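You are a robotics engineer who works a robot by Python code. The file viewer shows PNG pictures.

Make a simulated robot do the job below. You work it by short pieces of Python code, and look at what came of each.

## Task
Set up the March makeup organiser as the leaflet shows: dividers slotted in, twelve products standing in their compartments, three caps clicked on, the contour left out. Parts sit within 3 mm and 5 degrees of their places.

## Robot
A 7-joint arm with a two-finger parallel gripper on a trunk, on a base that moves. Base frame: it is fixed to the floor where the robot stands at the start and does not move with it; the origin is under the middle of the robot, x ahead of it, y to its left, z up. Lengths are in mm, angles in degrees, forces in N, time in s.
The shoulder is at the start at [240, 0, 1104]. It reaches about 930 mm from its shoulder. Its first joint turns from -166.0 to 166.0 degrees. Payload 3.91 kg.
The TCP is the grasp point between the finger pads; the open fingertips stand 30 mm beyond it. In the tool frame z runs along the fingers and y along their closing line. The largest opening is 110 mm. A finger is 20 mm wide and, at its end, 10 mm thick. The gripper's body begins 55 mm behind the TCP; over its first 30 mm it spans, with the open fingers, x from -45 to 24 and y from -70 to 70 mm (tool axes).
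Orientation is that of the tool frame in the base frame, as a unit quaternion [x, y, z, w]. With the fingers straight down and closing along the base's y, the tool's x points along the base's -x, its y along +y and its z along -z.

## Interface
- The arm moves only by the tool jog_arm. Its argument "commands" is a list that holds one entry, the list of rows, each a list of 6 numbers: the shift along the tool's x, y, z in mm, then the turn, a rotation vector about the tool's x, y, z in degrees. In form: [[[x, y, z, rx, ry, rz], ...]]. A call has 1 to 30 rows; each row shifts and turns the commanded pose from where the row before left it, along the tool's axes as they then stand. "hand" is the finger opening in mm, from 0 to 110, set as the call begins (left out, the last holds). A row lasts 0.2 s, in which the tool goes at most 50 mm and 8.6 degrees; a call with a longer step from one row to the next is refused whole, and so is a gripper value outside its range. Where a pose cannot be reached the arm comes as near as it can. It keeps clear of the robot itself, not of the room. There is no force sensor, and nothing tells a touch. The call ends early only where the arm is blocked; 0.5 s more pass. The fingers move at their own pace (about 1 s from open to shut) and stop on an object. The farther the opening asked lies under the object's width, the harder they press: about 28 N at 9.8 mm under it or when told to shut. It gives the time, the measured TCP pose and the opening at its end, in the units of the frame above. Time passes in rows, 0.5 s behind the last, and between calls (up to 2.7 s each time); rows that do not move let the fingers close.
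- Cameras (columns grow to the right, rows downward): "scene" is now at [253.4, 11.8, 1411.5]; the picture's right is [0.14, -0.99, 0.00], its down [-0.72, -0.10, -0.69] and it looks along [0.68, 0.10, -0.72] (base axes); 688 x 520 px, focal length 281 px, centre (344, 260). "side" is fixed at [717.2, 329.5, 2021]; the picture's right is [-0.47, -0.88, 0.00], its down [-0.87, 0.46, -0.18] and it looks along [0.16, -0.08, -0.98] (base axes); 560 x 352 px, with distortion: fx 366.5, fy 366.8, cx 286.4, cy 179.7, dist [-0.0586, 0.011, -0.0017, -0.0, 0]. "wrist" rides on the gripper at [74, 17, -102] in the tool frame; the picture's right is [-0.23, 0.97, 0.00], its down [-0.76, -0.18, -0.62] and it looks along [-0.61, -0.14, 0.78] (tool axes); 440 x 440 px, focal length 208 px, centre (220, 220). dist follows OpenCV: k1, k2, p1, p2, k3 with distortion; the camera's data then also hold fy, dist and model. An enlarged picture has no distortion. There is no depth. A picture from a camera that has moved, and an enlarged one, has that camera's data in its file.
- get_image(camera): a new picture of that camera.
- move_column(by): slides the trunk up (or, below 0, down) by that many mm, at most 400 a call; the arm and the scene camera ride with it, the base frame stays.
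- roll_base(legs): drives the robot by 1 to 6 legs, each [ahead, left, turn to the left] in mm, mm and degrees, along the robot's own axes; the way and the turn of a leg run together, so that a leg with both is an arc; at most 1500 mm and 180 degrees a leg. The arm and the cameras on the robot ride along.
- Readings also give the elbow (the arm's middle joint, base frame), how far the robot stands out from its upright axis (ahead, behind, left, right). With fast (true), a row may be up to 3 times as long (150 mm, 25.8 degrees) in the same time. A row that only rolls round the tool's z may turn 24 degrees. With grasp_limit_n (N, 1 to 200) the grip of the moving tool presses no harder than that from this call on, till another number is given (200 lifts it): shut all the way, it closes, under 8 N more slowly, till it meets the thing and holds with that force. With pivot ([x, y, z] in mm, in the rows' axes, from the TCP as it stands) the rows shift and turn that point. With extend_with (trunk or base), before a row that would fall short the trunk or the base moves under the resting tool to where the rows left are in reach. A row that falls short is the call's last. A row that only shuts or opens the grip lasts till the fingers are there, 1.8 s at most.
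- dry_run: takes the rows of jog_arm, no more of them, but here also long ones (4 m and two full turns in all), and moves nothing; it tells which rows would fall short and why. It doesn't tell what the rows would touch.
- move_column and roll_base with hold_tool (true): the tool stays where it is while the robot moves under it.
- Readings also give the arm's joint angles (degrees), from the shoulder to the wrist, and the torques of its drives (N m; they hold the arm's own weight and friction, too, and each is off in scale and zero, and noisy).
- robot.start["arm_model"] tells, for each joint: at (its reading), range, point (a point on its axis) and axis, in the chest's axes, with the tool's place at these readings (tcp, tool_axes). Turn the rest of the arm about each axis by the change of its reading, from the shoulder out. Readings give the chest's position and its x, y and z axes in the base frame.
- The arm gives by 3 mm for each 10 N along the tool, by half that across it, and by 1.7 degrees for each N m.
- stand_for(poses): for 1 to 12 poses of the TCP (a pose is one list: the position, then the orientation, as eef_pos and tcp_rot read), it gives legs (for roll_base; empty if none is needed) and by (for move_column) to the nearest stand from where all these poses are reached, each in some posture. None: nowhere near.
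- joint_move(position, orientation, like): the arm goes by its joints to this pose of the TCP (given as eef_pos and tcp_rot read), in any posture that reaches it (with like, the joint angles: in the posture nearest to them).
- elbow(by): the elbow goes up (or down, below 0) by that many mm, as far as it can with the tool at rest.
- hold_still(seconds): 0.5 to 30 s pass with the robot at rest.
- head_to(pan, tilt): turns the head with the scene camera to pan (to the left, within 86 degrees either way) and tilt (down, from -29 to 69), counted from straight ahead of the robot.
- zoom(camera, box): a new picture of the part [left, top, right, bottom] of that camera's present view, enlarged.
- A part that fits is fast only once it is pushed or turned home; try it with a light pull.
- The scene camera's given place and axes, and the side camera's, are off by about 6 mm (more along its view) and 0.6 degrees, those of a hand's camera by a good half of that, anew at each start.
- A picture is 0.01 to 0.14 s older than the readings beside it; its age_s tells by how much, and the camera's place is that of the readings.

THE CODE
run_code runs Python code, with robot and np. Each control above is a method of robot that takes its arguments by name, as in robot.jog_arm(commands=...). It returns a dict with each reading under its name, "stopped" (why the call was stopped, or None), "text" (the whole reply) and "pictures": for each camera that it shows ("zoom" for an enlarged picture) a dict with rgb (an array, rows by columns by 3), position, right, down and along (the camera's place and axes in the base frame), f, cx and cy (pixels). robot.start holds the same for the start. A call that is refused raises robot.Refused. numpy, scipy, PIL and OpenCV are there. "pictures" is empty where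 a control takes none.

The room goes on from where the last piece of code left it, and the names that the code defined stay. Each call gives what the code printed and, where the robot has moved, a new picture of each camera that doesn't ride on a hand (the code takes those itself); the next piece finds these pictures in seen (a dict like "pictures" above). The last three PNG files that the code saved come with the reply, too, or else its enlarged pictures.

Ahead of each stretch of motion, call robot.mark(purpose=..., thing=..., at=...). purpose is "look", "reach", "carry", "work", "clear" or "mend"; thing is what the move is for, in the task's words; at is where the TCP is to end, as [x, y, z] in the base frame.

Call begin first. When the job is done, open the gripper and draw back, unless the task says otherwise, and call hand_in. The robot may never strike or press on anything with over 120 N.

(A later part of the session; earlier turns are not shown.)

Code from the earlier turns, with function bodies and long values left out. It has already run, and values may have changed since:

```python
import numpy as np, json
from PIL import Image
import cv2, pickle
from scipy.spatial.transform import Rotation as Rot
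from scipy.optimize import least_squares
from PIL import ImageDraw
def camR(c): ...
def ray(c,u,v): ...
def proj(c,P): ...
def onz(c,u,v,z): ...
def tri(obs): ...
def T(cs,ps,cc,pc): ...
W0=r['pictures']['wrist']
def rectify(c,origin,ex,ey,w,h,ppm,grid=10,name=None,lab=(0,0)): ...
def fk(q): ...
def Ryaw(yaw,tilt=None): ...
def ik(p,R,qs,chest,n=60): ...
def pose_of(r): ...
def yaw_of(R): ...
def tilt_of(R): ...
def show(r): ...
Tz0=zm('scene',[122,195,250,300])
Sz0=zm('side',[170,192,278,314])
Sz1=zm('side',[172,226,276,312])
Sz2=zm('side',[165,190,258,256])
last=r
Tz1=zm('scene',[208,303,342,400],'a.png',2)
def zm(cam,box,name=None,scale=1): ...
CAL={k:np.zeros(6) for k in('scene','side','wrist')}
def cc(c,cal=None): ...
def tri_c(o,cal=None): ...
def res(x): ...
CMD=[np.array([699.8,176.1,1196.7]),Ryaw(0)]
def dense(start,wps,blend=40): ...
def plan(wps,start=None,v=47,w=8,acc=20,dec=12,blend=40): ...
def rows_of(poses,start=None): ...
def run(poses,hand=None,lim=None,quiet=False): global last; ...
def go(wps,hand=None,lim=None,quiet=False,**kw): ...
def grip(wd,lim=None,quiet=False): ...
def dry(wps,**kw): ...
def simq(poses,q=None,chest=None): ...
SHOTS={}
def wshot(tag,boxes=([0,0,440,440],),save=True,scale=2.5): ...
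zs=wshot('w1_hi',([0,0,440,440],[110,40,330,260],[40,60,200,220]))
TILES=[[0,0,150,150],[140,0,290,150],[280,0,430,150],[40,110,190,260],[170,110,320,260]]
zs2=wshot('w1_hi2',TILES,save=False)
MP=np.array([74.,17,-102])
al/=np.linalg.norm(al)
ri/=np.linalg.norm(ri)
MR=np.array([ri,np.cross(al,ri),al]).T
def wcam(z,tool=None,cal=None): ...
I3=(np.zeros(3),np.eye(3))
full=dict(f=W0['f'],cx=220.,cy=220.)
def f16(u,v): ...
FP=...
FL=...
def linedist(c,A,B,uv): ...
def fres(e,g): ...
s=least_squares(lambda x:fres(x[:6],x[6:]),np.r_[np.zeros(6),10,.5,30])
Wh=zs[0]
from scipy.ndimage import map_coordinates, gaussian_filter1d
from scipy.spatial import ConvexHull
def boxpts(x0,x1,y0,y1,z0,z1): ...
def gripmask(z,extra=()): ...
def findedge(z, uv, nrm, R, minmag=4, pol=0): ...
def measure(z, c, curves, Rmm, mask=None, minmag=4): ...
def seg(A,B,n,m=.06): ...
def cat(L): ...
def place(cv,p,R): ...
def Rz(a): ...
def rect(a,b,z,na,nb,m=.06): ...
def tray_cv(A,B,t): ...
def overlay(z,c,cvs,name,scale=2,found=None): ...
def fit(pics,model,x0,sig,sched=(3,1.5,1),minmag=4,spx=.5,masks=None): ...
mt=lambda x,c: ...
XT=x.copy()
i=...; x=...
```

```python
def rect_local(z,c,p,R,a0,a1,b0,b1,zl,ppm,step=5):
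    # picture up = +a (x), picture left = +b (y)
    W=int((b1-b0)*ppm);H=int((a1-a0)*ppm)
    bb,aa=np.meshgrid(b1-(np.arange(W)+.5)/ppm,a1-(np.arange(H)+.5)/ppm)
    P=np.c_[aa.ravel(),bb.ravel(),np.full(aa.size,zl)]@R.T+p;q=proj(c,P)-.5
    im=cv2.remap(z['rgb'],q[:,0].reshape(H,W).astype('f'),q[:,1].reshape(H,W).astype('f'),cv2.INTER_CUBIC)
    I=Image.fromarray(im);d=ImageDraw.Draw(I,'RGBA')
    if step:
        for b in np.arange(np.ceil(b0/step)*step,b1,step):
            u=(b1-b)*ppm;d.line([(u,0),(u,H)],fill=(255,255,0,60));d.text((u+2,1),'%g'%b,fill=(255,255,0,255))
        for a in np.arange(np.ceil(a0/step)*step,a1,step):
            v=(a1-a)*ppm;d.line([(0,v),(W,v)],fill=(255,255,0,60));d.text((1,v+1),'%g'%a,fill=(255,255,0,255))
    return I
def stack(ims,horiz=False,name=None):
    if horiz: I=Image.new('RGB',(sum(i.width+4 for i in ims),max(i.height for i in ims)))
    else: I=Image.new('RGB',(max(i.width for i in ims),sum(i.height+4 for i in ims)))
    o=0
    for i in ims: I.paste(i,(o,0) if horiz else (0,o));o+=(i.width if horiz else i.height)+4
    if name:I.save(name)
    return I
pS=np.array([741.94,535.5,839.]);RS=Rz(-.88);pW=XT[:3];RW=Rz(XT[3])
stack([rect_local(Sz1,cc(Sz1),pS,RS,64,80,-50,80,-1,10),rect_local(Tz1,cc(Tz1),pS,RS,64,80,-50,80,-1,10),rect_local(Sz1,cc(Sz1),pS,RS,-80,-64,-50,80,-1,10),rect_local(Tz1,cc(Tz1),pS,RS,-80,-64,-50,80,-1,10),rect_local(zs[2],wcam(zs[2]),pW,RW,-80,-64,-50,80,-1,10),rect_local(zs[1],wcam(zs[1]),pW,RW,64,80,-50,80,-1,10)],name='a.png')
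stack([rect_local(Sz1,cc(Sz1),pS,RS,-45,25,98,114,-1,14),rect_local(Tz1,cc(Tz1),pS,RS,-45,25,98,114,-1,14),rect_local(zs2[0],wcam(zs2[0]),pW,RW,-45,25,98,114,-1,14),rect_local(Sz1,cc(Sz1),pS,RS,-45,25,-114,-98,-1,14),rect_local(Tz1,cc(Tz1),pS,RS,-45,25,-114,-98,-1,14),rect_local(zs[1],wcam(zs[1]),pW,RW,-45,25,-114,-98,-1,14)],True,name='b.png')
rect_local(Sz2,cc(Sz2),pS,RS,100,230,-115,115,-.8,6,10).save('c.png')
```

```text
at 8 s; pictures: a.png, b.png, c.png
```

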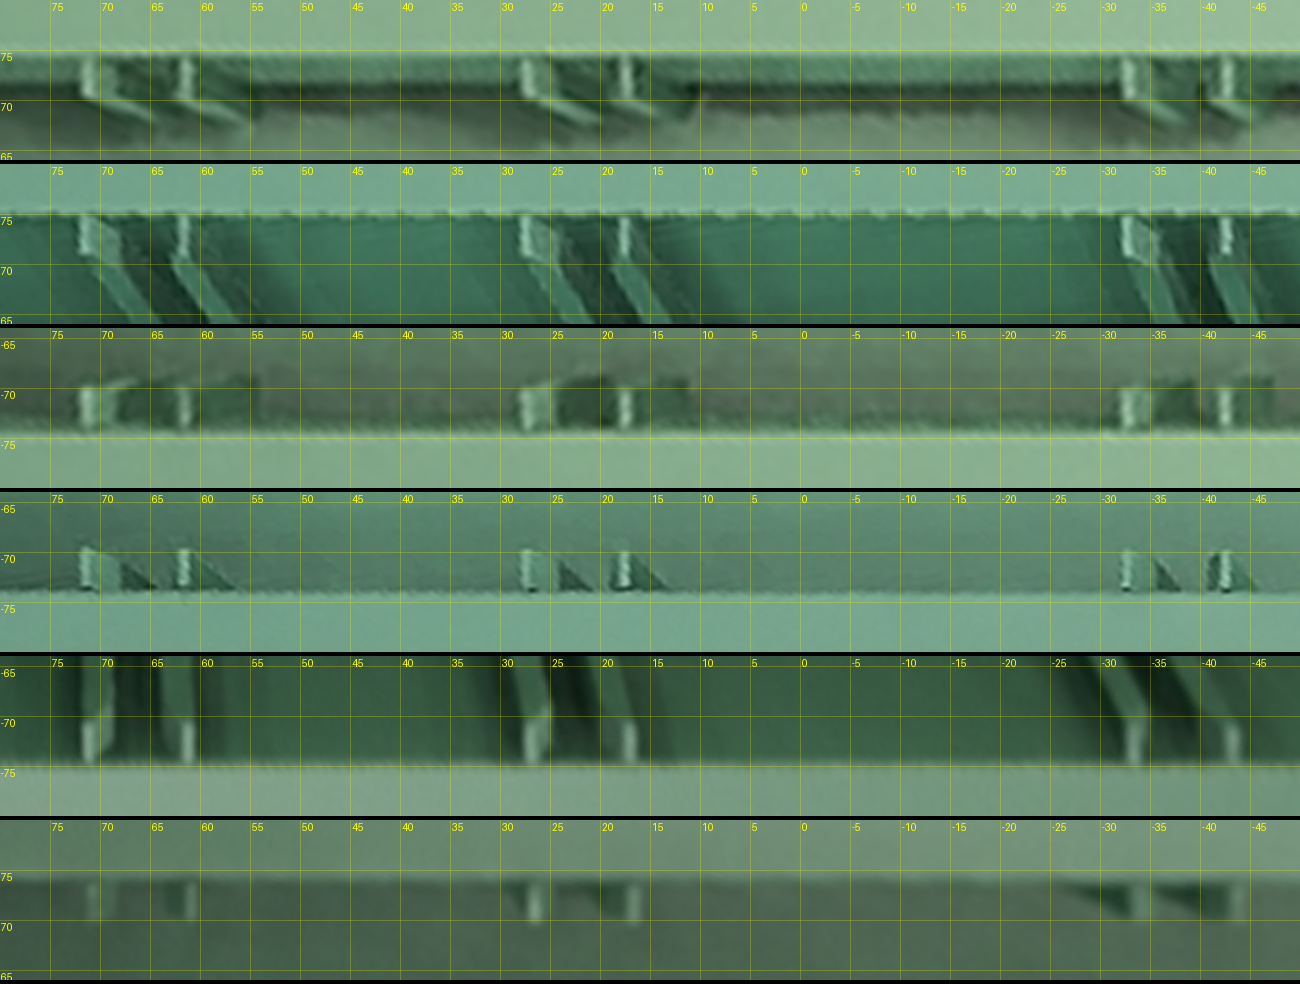

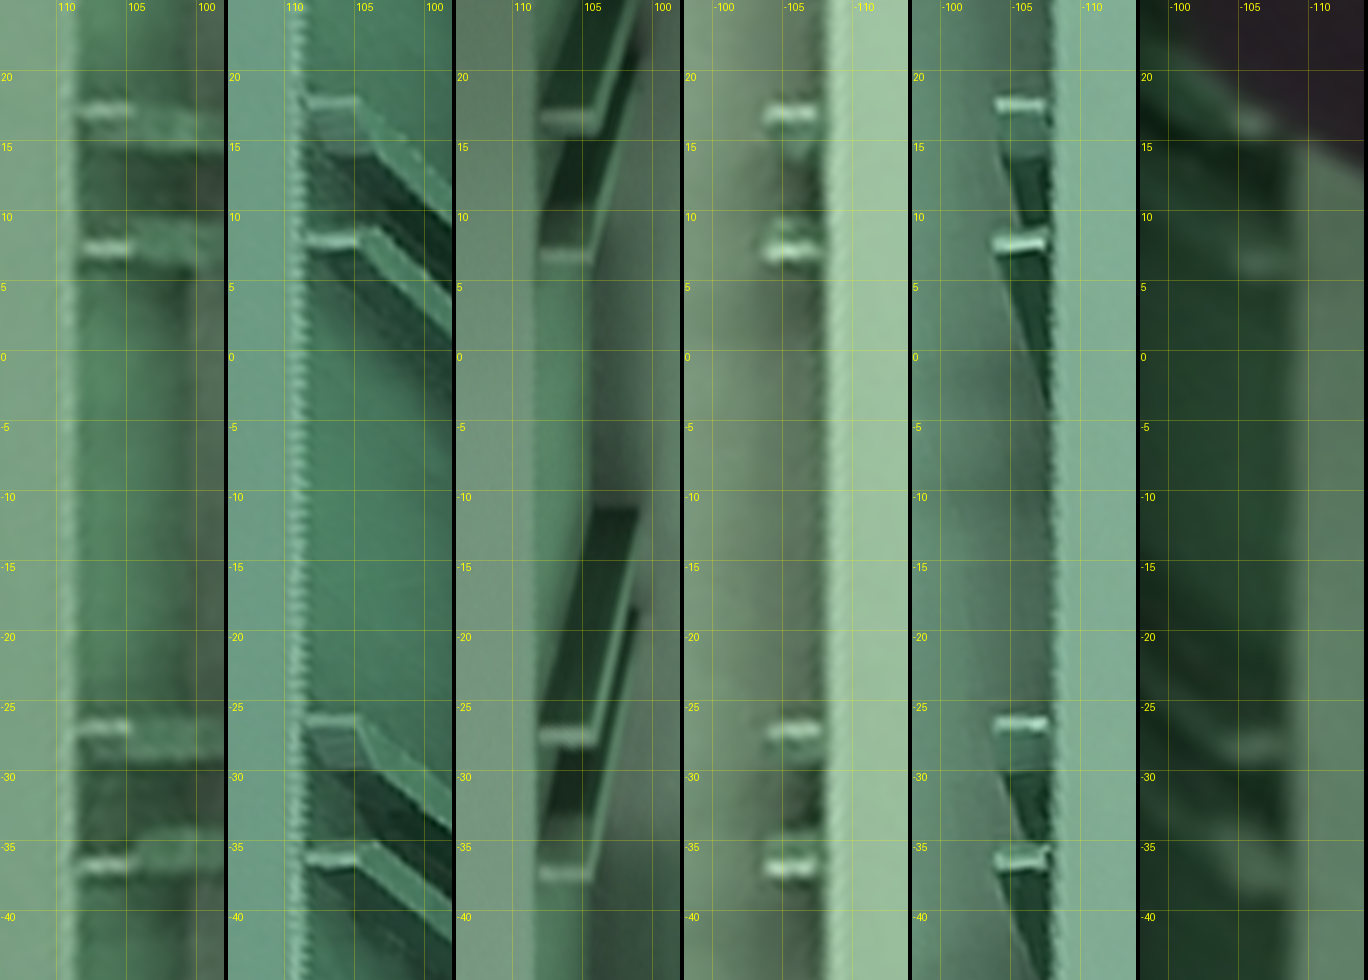

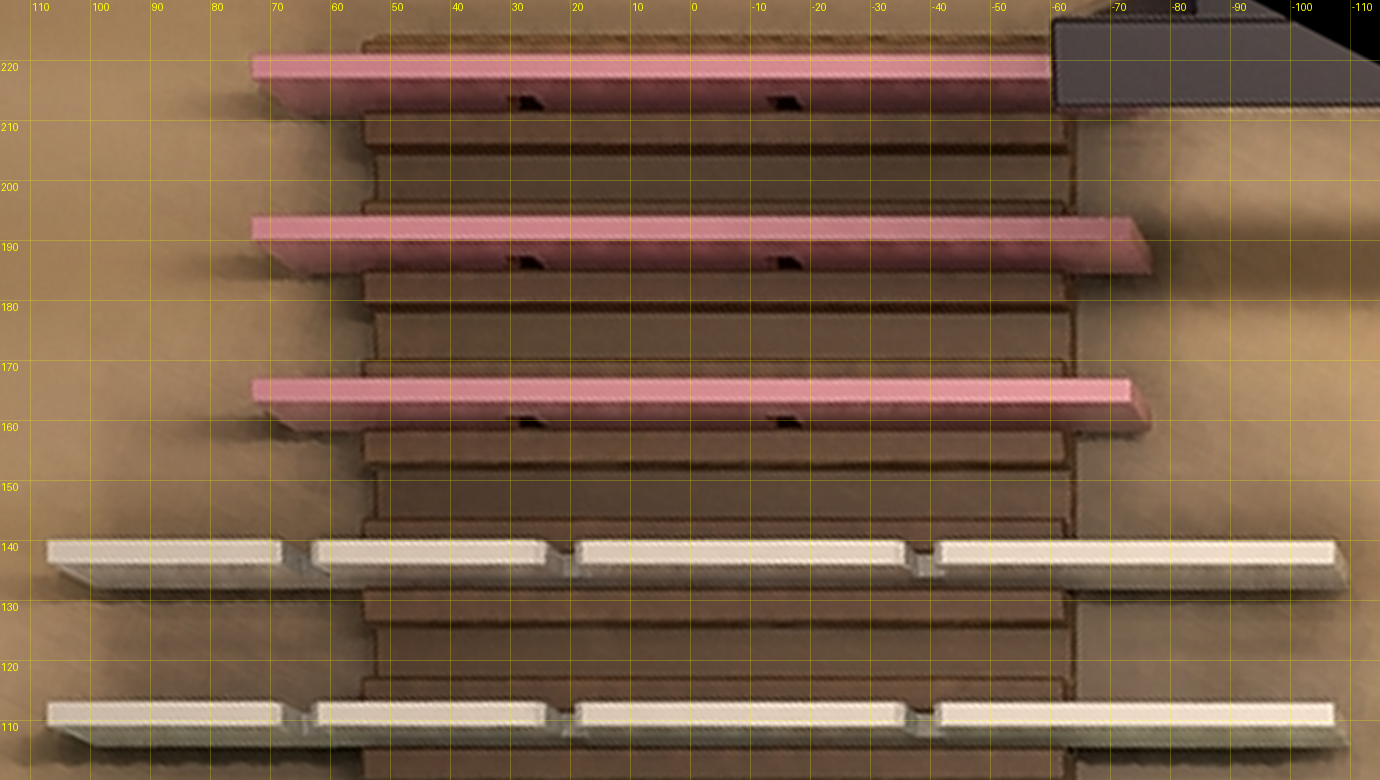

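```python
def rect_plane(z,c,o,ex,ey,u0,u1,v0,v1,ppm,step=5):
    W=int((u1-u0)*ppm);H=int((v1-v0)*ppm)
    uu,vv=np.meshgrid(u0+(np.arange(W)+.5)/ppm,v1-(np.arange(H)+.5)/ppm)
    P=np.array(o)+uu.reshape(-1,1)*np.array(ex)+vv.reshape(-1,1)*np.array(ey);q=proj(c,P)-.5
    im=cv2.remap(z['rgb'],q[:,0].reshape(H,W).astype('f'),q[:,1].reshape(H,W).astype('f'),cv2.INTER_CUBIC)
    I=Image.fromarray(im);d=ImageDraw.Draw(I,'RGBA')
    if step:
        for b in np.arange(np.ceil(u0/step)*step,u1,step):
            u=(b-u0)*ppm;d.line([(u,0),(u,H)],fill=(255,255,0,50));d.text((u+2,1),'%g'%b,fill=(255,255,0,255))
        for a in np.arange(np.ceil(v0/step)*step,v1,step):
            v=(v1-a)*ppm;d.line([(0,v),(W,v)],fill=(255,255,0,50));d.text((1,v+1),'%g'%a,fill=(255,255,0,255))
    return I
ez=np.array([0,0,1.])
R6=zm('scene',[245,262,345,330])
stack([rect_plane(R6,cc(R6),pS+RS@[a,0,0],-RS[:,1],ez,-112,112,-42,5,6,10) for a in(109,136,163,74.2)],name='a.png')
stack([rect_plane(Tz1,cc(Tz1),pS+RS@[-85.7,0,0],-RS[:,1],ez,-122,122,-45,5,5.6,10),rect_plane(Tz0,cc(Tz0),pS+RS@[-85.7,0,0],-RS[:,1],ez,-122,122,-45,5,5.6,10),rect_plane(zs[2],wcam(zs[2]),pW+RW@[-74.2,0,0],-RW[:,1],ez,-122,122,-45,5,5.6,10),rect_plane(Tz0,cc(Tz0),pS+RS@[136,0,0],-RS[:,1],ez,-122,122,-45,5,5.6,10)],name='b.png')
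```

```text
at 8 s; pictures: a.png, b.png
```

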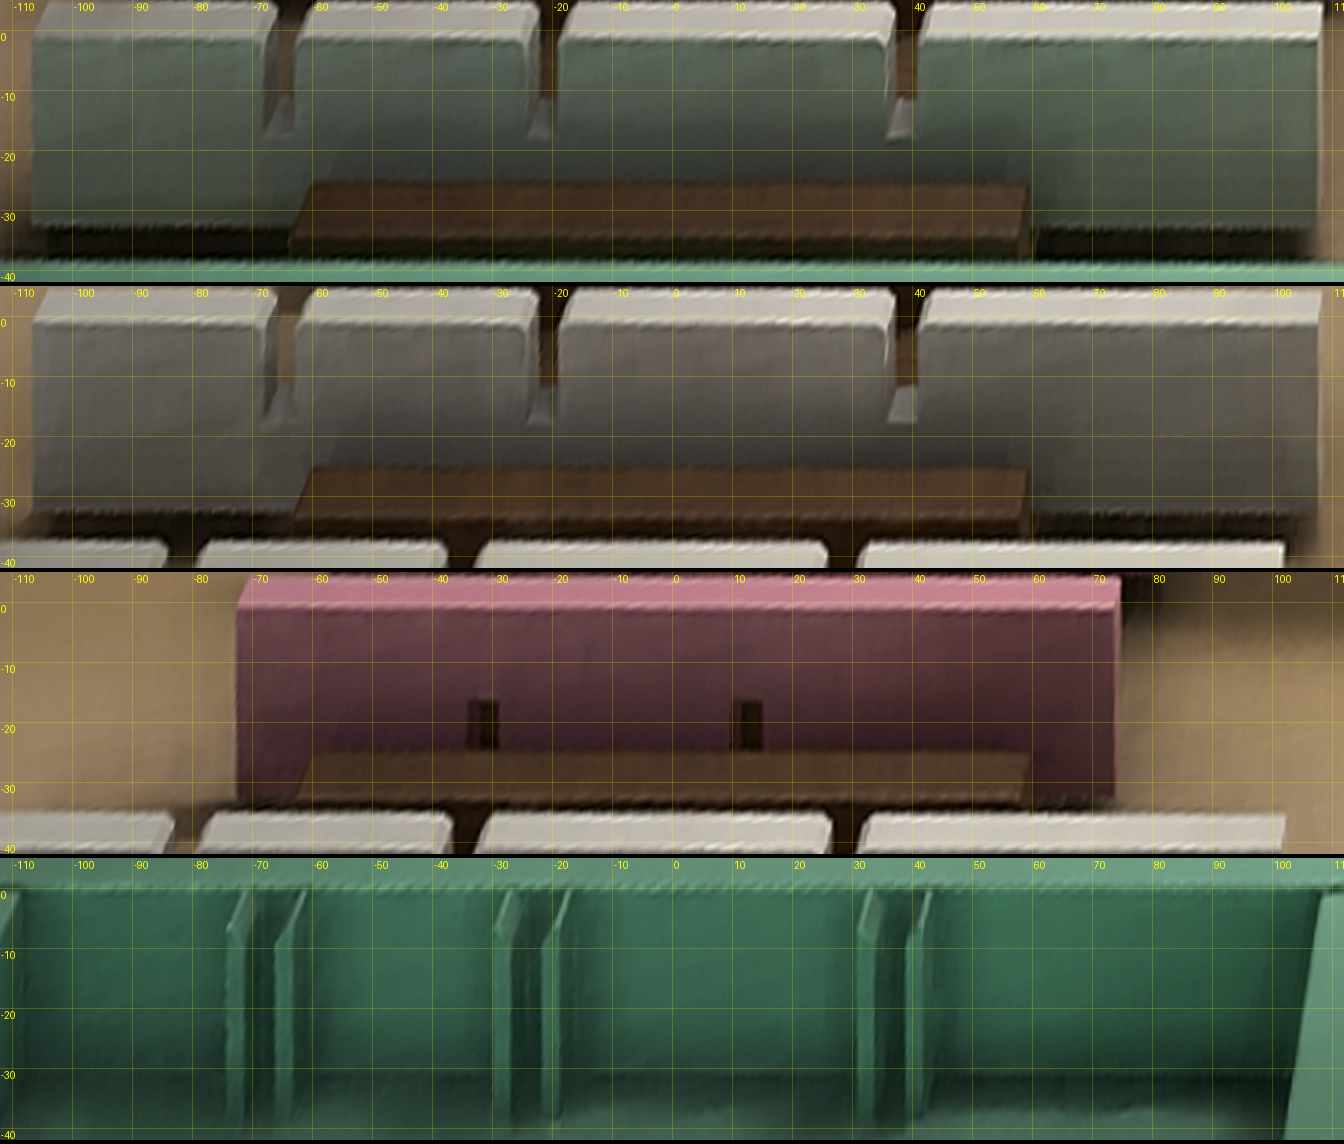

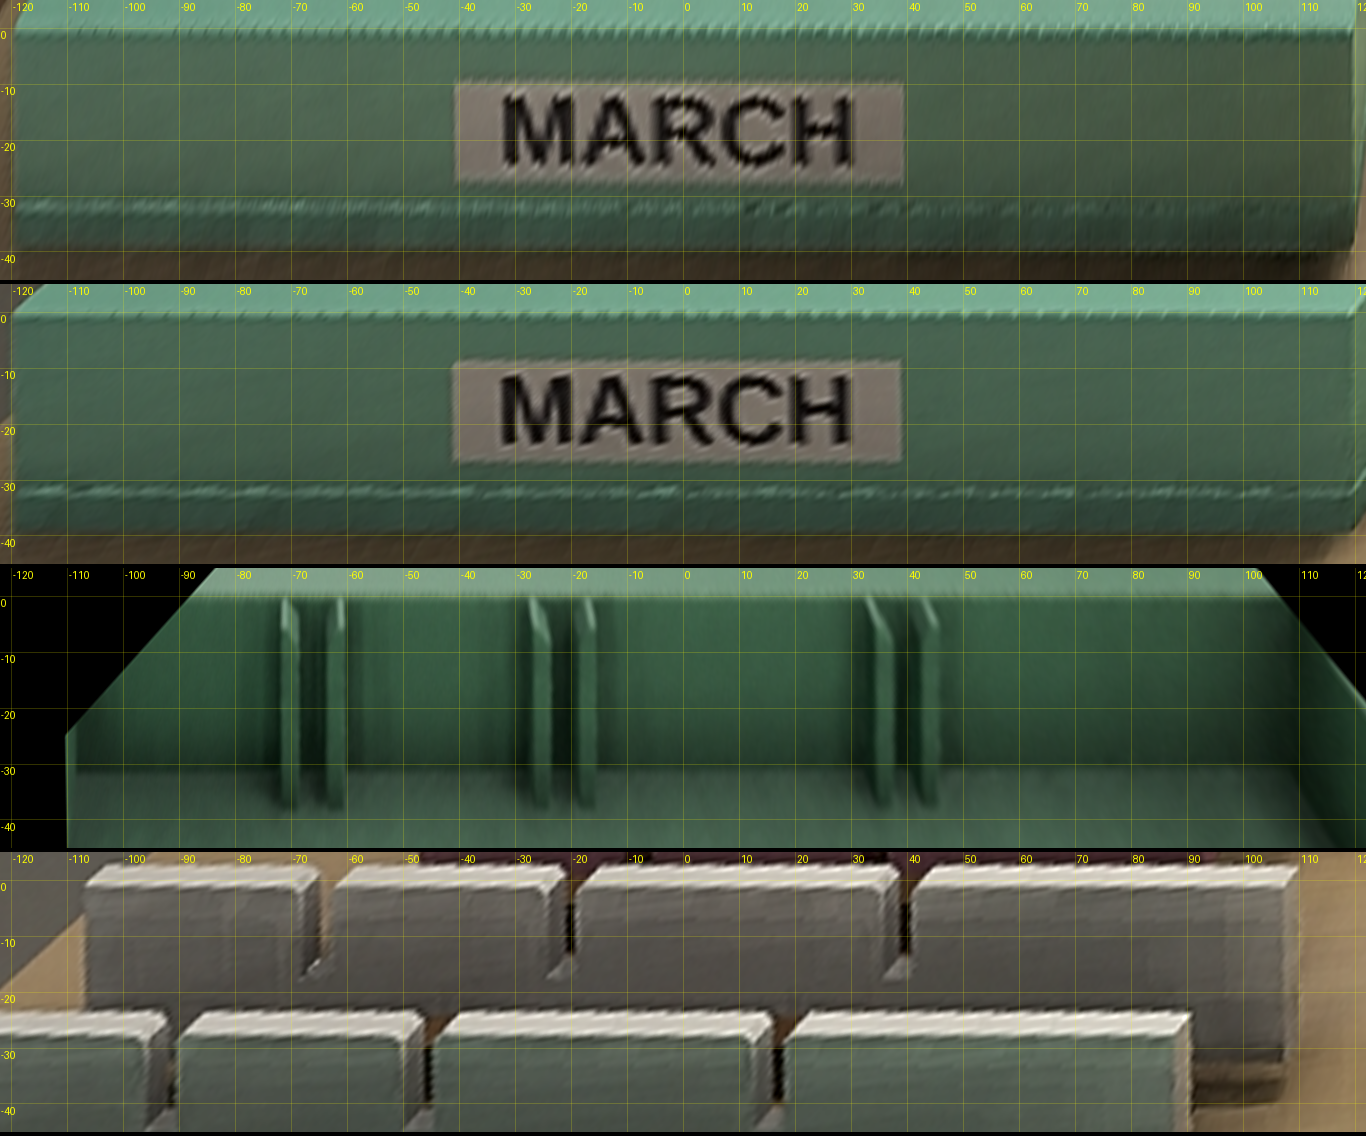

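```python
TRAY=np.array([745.33,538.34,838.6,-.92])
def tp(a,b,z=0): return TRAY[:3]+Rz(TRAY[3])@np.array([a,b,z],float)
go([(tp(111,0,11.5),-90+TRAY[3])])
zs=wshot('w1_lo',([0,0,440,440],[130,0,300,170],[150,120,290,260],[0,0,150,150],[0,140,150,290],[280,0,440,160]))
for z in zs: z['tool']=((z['cmd'][0]+z['meas'][0])/2,z['cmd'][1])
print(zs[0]['position'],CMD[0]+CMD[1]@MP)
```

```text
t 9.8 p [857.6 536.7 849.2] yaw -90.81 tilt [ 0. -0.] w 16.1 stopped None
   q [25.2, 92.5, -107.7, 107.2, -92.9, 72.5, -7.4] elbow [774.6, 204.1, 1163.4] base [195.6, 324.6, 0.2] chest [333.6, 327.5, 1159.2] tq [-0.34, 16.59, 7.89, -0.64, -0.05, -0.12, 0.06]
   meas-cmd [ 1.28  0.14 -0.9 ] [0.   0.   0.11]
[875.7 610.9 949.7] [874.5  610.28 952.1 ]
at 10 s; pictures: scene, side, a.png, b.png, c.png
```

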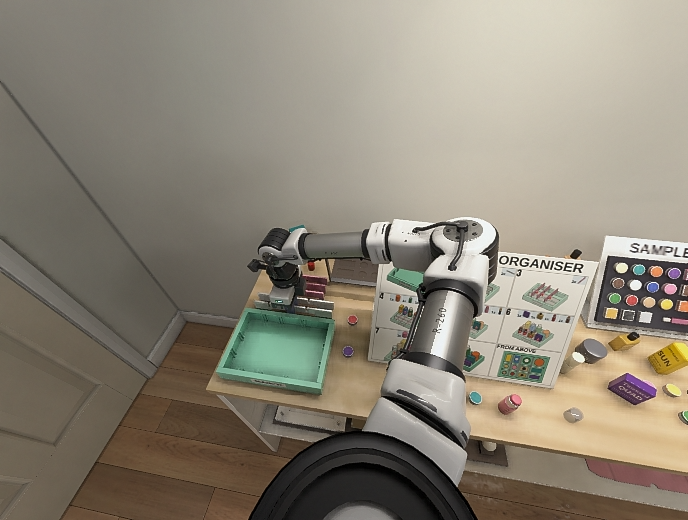

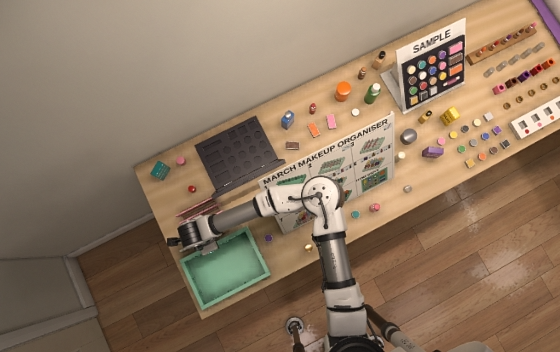

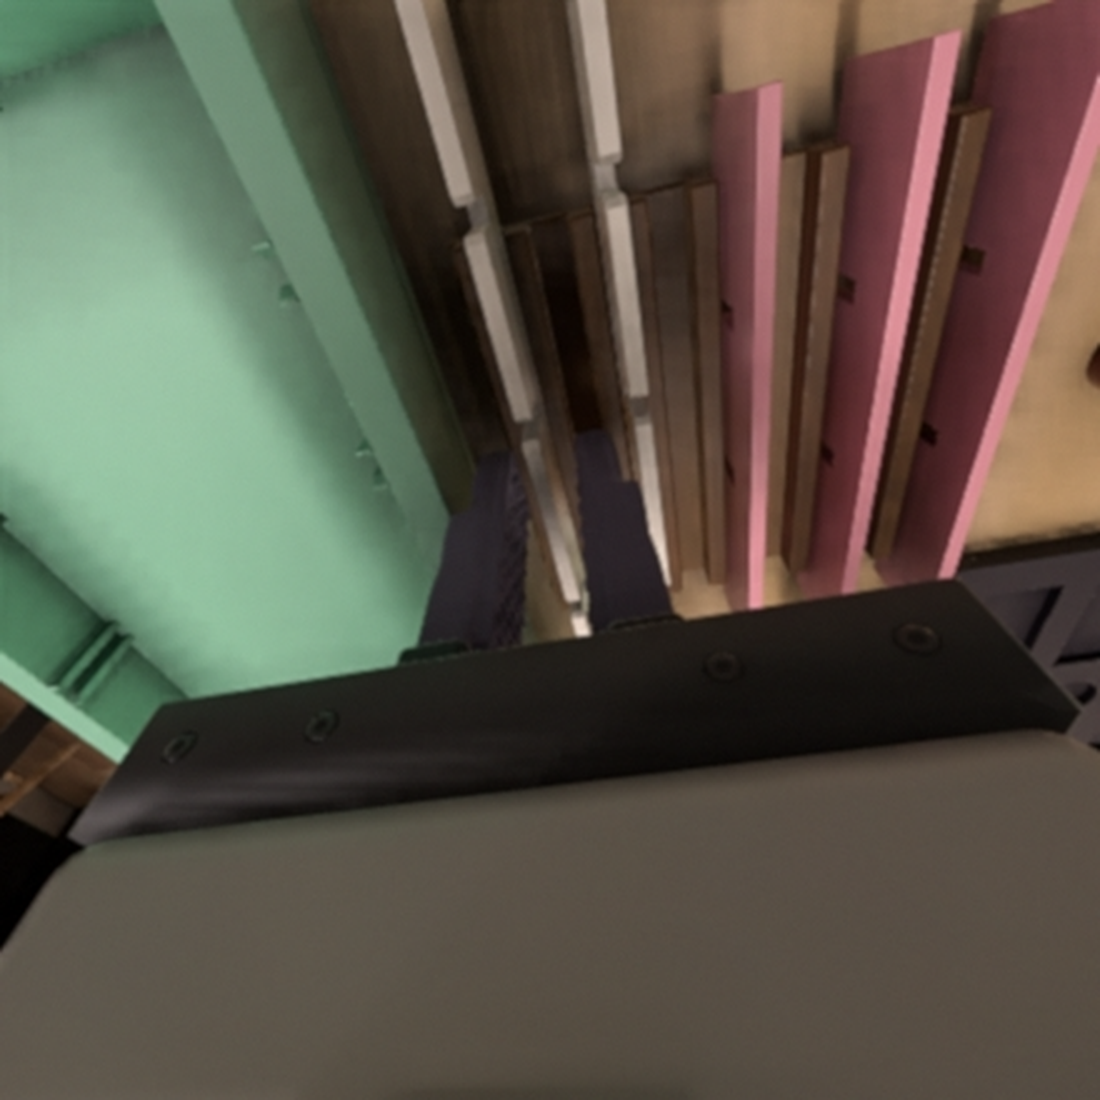

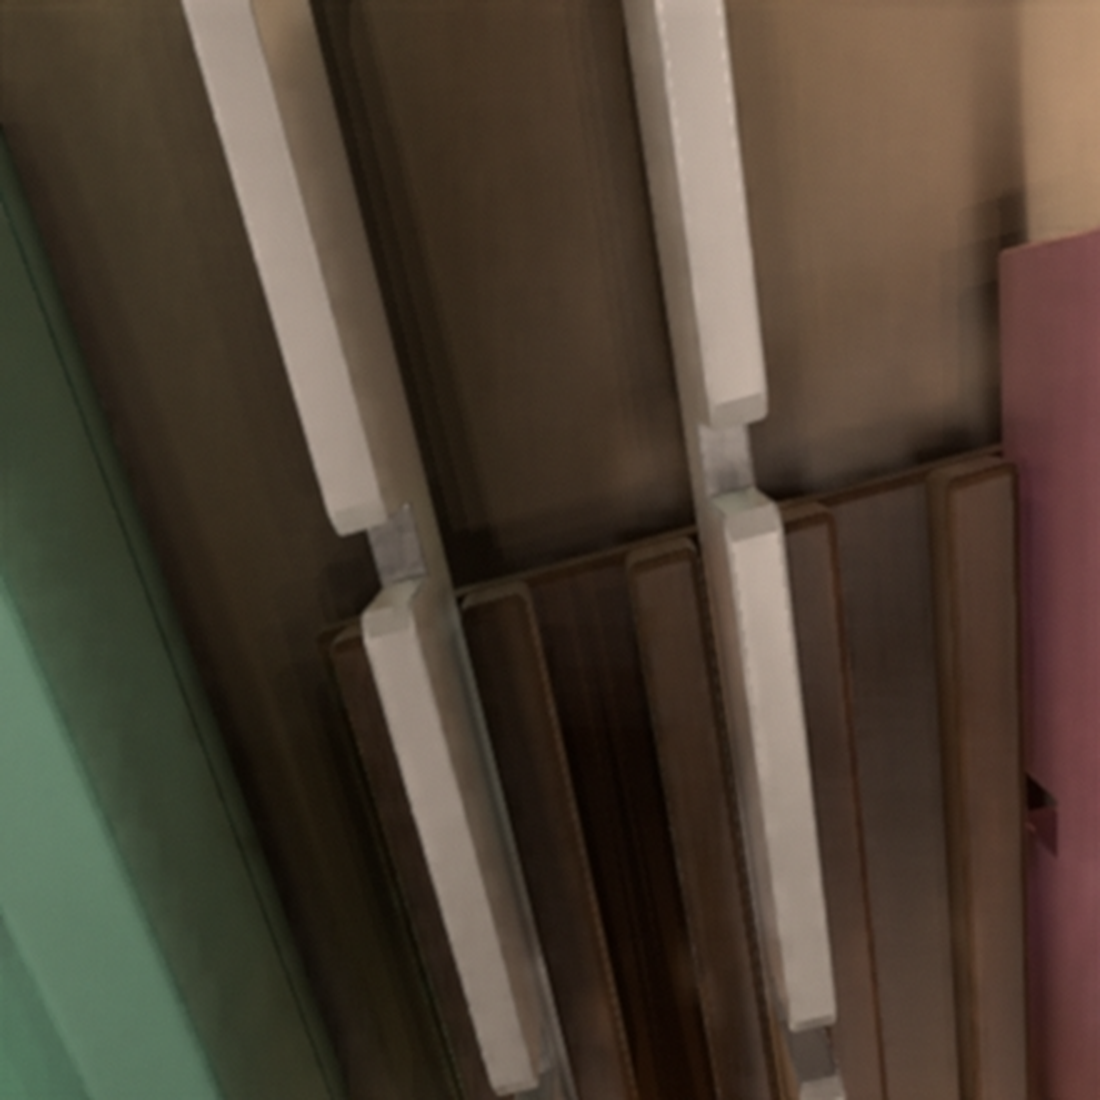

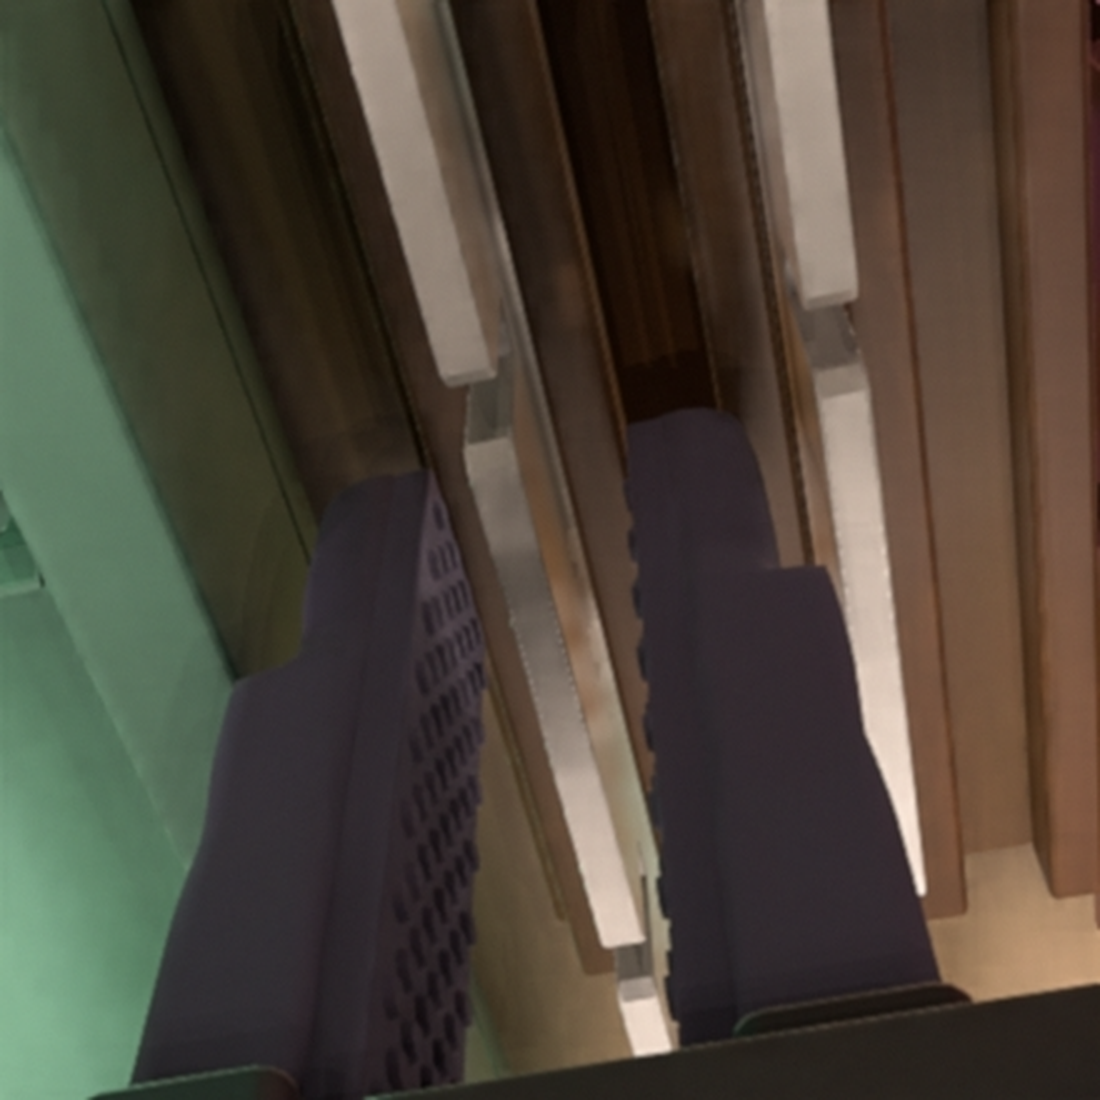

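```python
TA,TB,TW=85.7,119.7,11.5
def ribs_cv():
    L=[]
    for s in(1,-1):
        for b in(66,22,-38):
            for k in(1,-1): L.append(seg([s*70.3,b+k*5.5,0],[s*73.7,b+k*5.5,0],2,.2))
        for a in(12,-32):
            for k in(1,-1): L.append(seg([a+k*5.5,s*104.3,0],[a+k*5.5,s*107.7,0],2,.2))
    return cat(L)
TCV=cat([cat(rect(TA,TB,0,24,34,.02)+rect(TA-TW,TB-TW,0,24,34,.02)),ribs_cv()])
def white_cv(h=2):
    L=[]
    for b0,b1,n in((107.3,69.7,6),(62.3,25.7,6),(18.3,-34.3,8),(-41.7,-107.3,10)):
        for s in(1,-1): L.append(seg([s*h,b0,0],[s*h,b1,0],n,.1))
    L+=[seg([-2,s*107.3,0],[2,s*107.3,0],2,.3) for s in(1,-1)]
    return cat(L)
def pink_cv(h=2): return cat([seg([s*h,73.3,0],[s*h,-73.3,0],22,.03) for s in(1,-1)]+[seg([-2,s*73.3,0],[2,s*73.3,0],3,.25) for s in(1,-1)])
def rv(x): return Rot.from_rotvec(np.radians(x)).as_matrix()
def scene_cv(parts,dz=-.9):
    return cat([TCV]+[place(white_cv() if k=='w' else pink_cv(),np.array([a,0,dz]),np.eye(3)) for k,a in parts])
RACK=[('w',111),('w',138),('p',165),('p',192),('p',219)]
def loc(zs,cv,tool=None,sig=(3,3,3,.5,.5,.5),sched=(2.5,1.2,.7),extra=(),pr=True):
    # pose of the tray frame as seen, given the tool at `tool`
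    tool=tool or zs[0]['cmd'];pics=[(z,wcam(z,tool)) for z in zs]
    m=lambda x,c:place(cv,x[:3],rv([x[3],x[4],0])@Rz(x[5]))
    x,i=fit(pics,m,np.r_[TRAY[:3],0,0,TRAY[3]],sig,sched,masks=[gripmask(z,extra) for z in zs])
    if pr: print('tray seen',x,'n',i['n'],'med %.2f inl %.2f'%(i['med'],i['inl']),'sd',i['sd'])
    return x
xh=loc(SHOTS['w1_hi']+SHOTS['w1_hi2'],scene_cv(RACK))
xl=loc(zs,scene_cv(RACK))
Rl=rv([xl[3],xl[4],0])@Rz(xl[5])
print('tool in tray',Rl.T@(CMD[0]-xl[:3]))
c=wcam(zs[1],CMD)
stack([rect_local(z,wcam(z,CMD),xl[:3],Rl,100,145,-50,90,-.9,9) for z in zs[1:3]]+[rect_local(zs[0],wcam(zs[0],CMD),xl[:3],Rl,55,90,-50,90,0,9)],name='a.png')
```

```text
tray seen [745.13 538.83 838.53   0.01   0.07  -1.07] n 1391 med 0.17 inl 0.99 sd [0.01 0.02 0.03 0.02 0.02 0.01]
tray seen [744.42 537.85 839.24   0.08   0.23  -1.13] n 357 med 0.24 inl 0.93 sd [0.02 0.05 0.05 0.04 0.02 0.02]
tool in tray [111.86   0.92  11.32]
at 10 s; pictures: a.png
```

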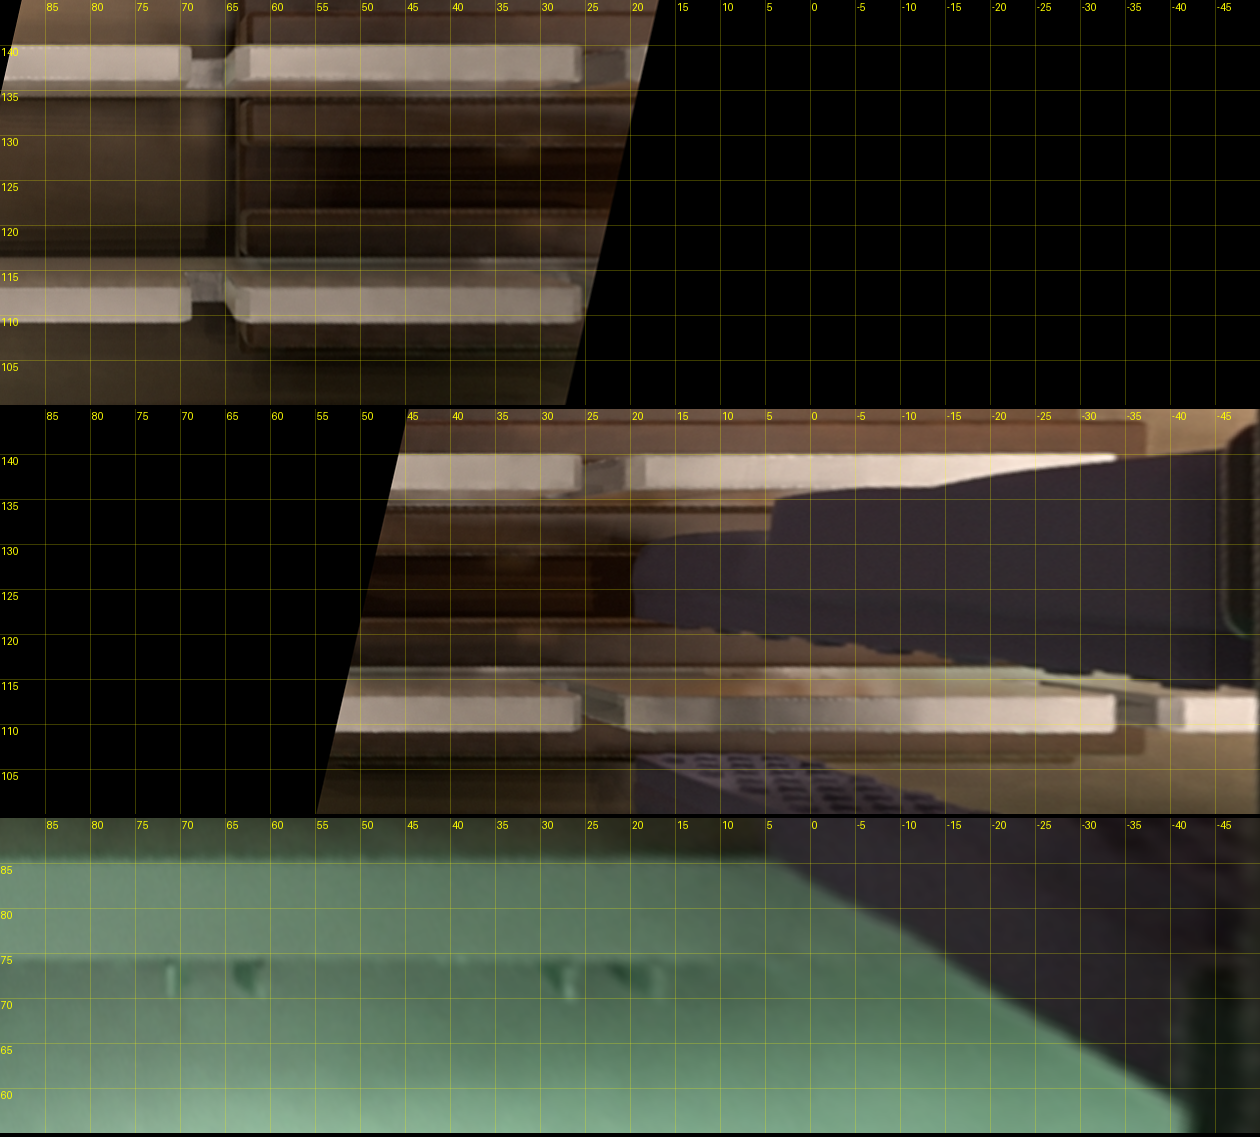

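```python
TRAY=np.array([744.7,538.2,838.9,-1.05])
p=CMD[0]+[-.8,-.6,0]
run([(p,Ryaw(-91.05))],quiet=True)
grip(0)
robot.mark(purpose='carry',thing='long divider',at=[float(v) for v in tp(12,0,11.5).round()])
go([(p+[0,0,62],-91.05,18),(tp(12,.2,73),-91.05,18),(tp(12,.2,51),-91.05)])
WB=([0,0,440,440],[130,0,300,170],[150,120,290,260],[0,0,150,150],[0,140,150,290],[280,0,440,160],[280,100,440,260])
zs=wshot('w1_hov',WB)
print(zs[0]['position'],CMD[0]+CMD[1]@MP)
```

```text
t 11.2 p [855.4 534.7 848.6] yaw -91.13 tilt [-0.08 -0.08] w 3.3 stopped None
   q [25.6, 92.6, -107.6, 107.6, -92.9, 72.5, -6.8] elbow [771.5, 201.9, 1166.0] base [195.6, 324.6, 0.2] chest [333.6, 327.5, 1159.2] tq [-0.11, 16.32, 7.75, -0.97, 0.05, -0.09, 0.02]
   meas-cmd [-0.12 -1.26 -1.5 ] [-0.08 -0.08 -0.08]
t 13.0 p [756.  537.1 889.1] yaw -91.13 tilt [-0.08 -0.08] w 3.3 stopped None
   q [27.6, 97.4, -104.8, 125.8, -92.6, 73.8, 8.8] elbow [770.9, 189.9, 1196.6] base [195.6, 324.6, 0.2] chest [333.6, 327.5, 1159.2] tq [-0.25, 13.18, 7.27, -0.5, -0.06, -0.15, -0.06]
   meas-cmd [-0.7  -1.08 -0.8 ] [-0.08 -0.08 -0.08]
[774.4 611.1 991.1] [775.05 611.86 991.9 ]
at 13 s; pictures: scene, side, a.png, b.png, c.png
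```

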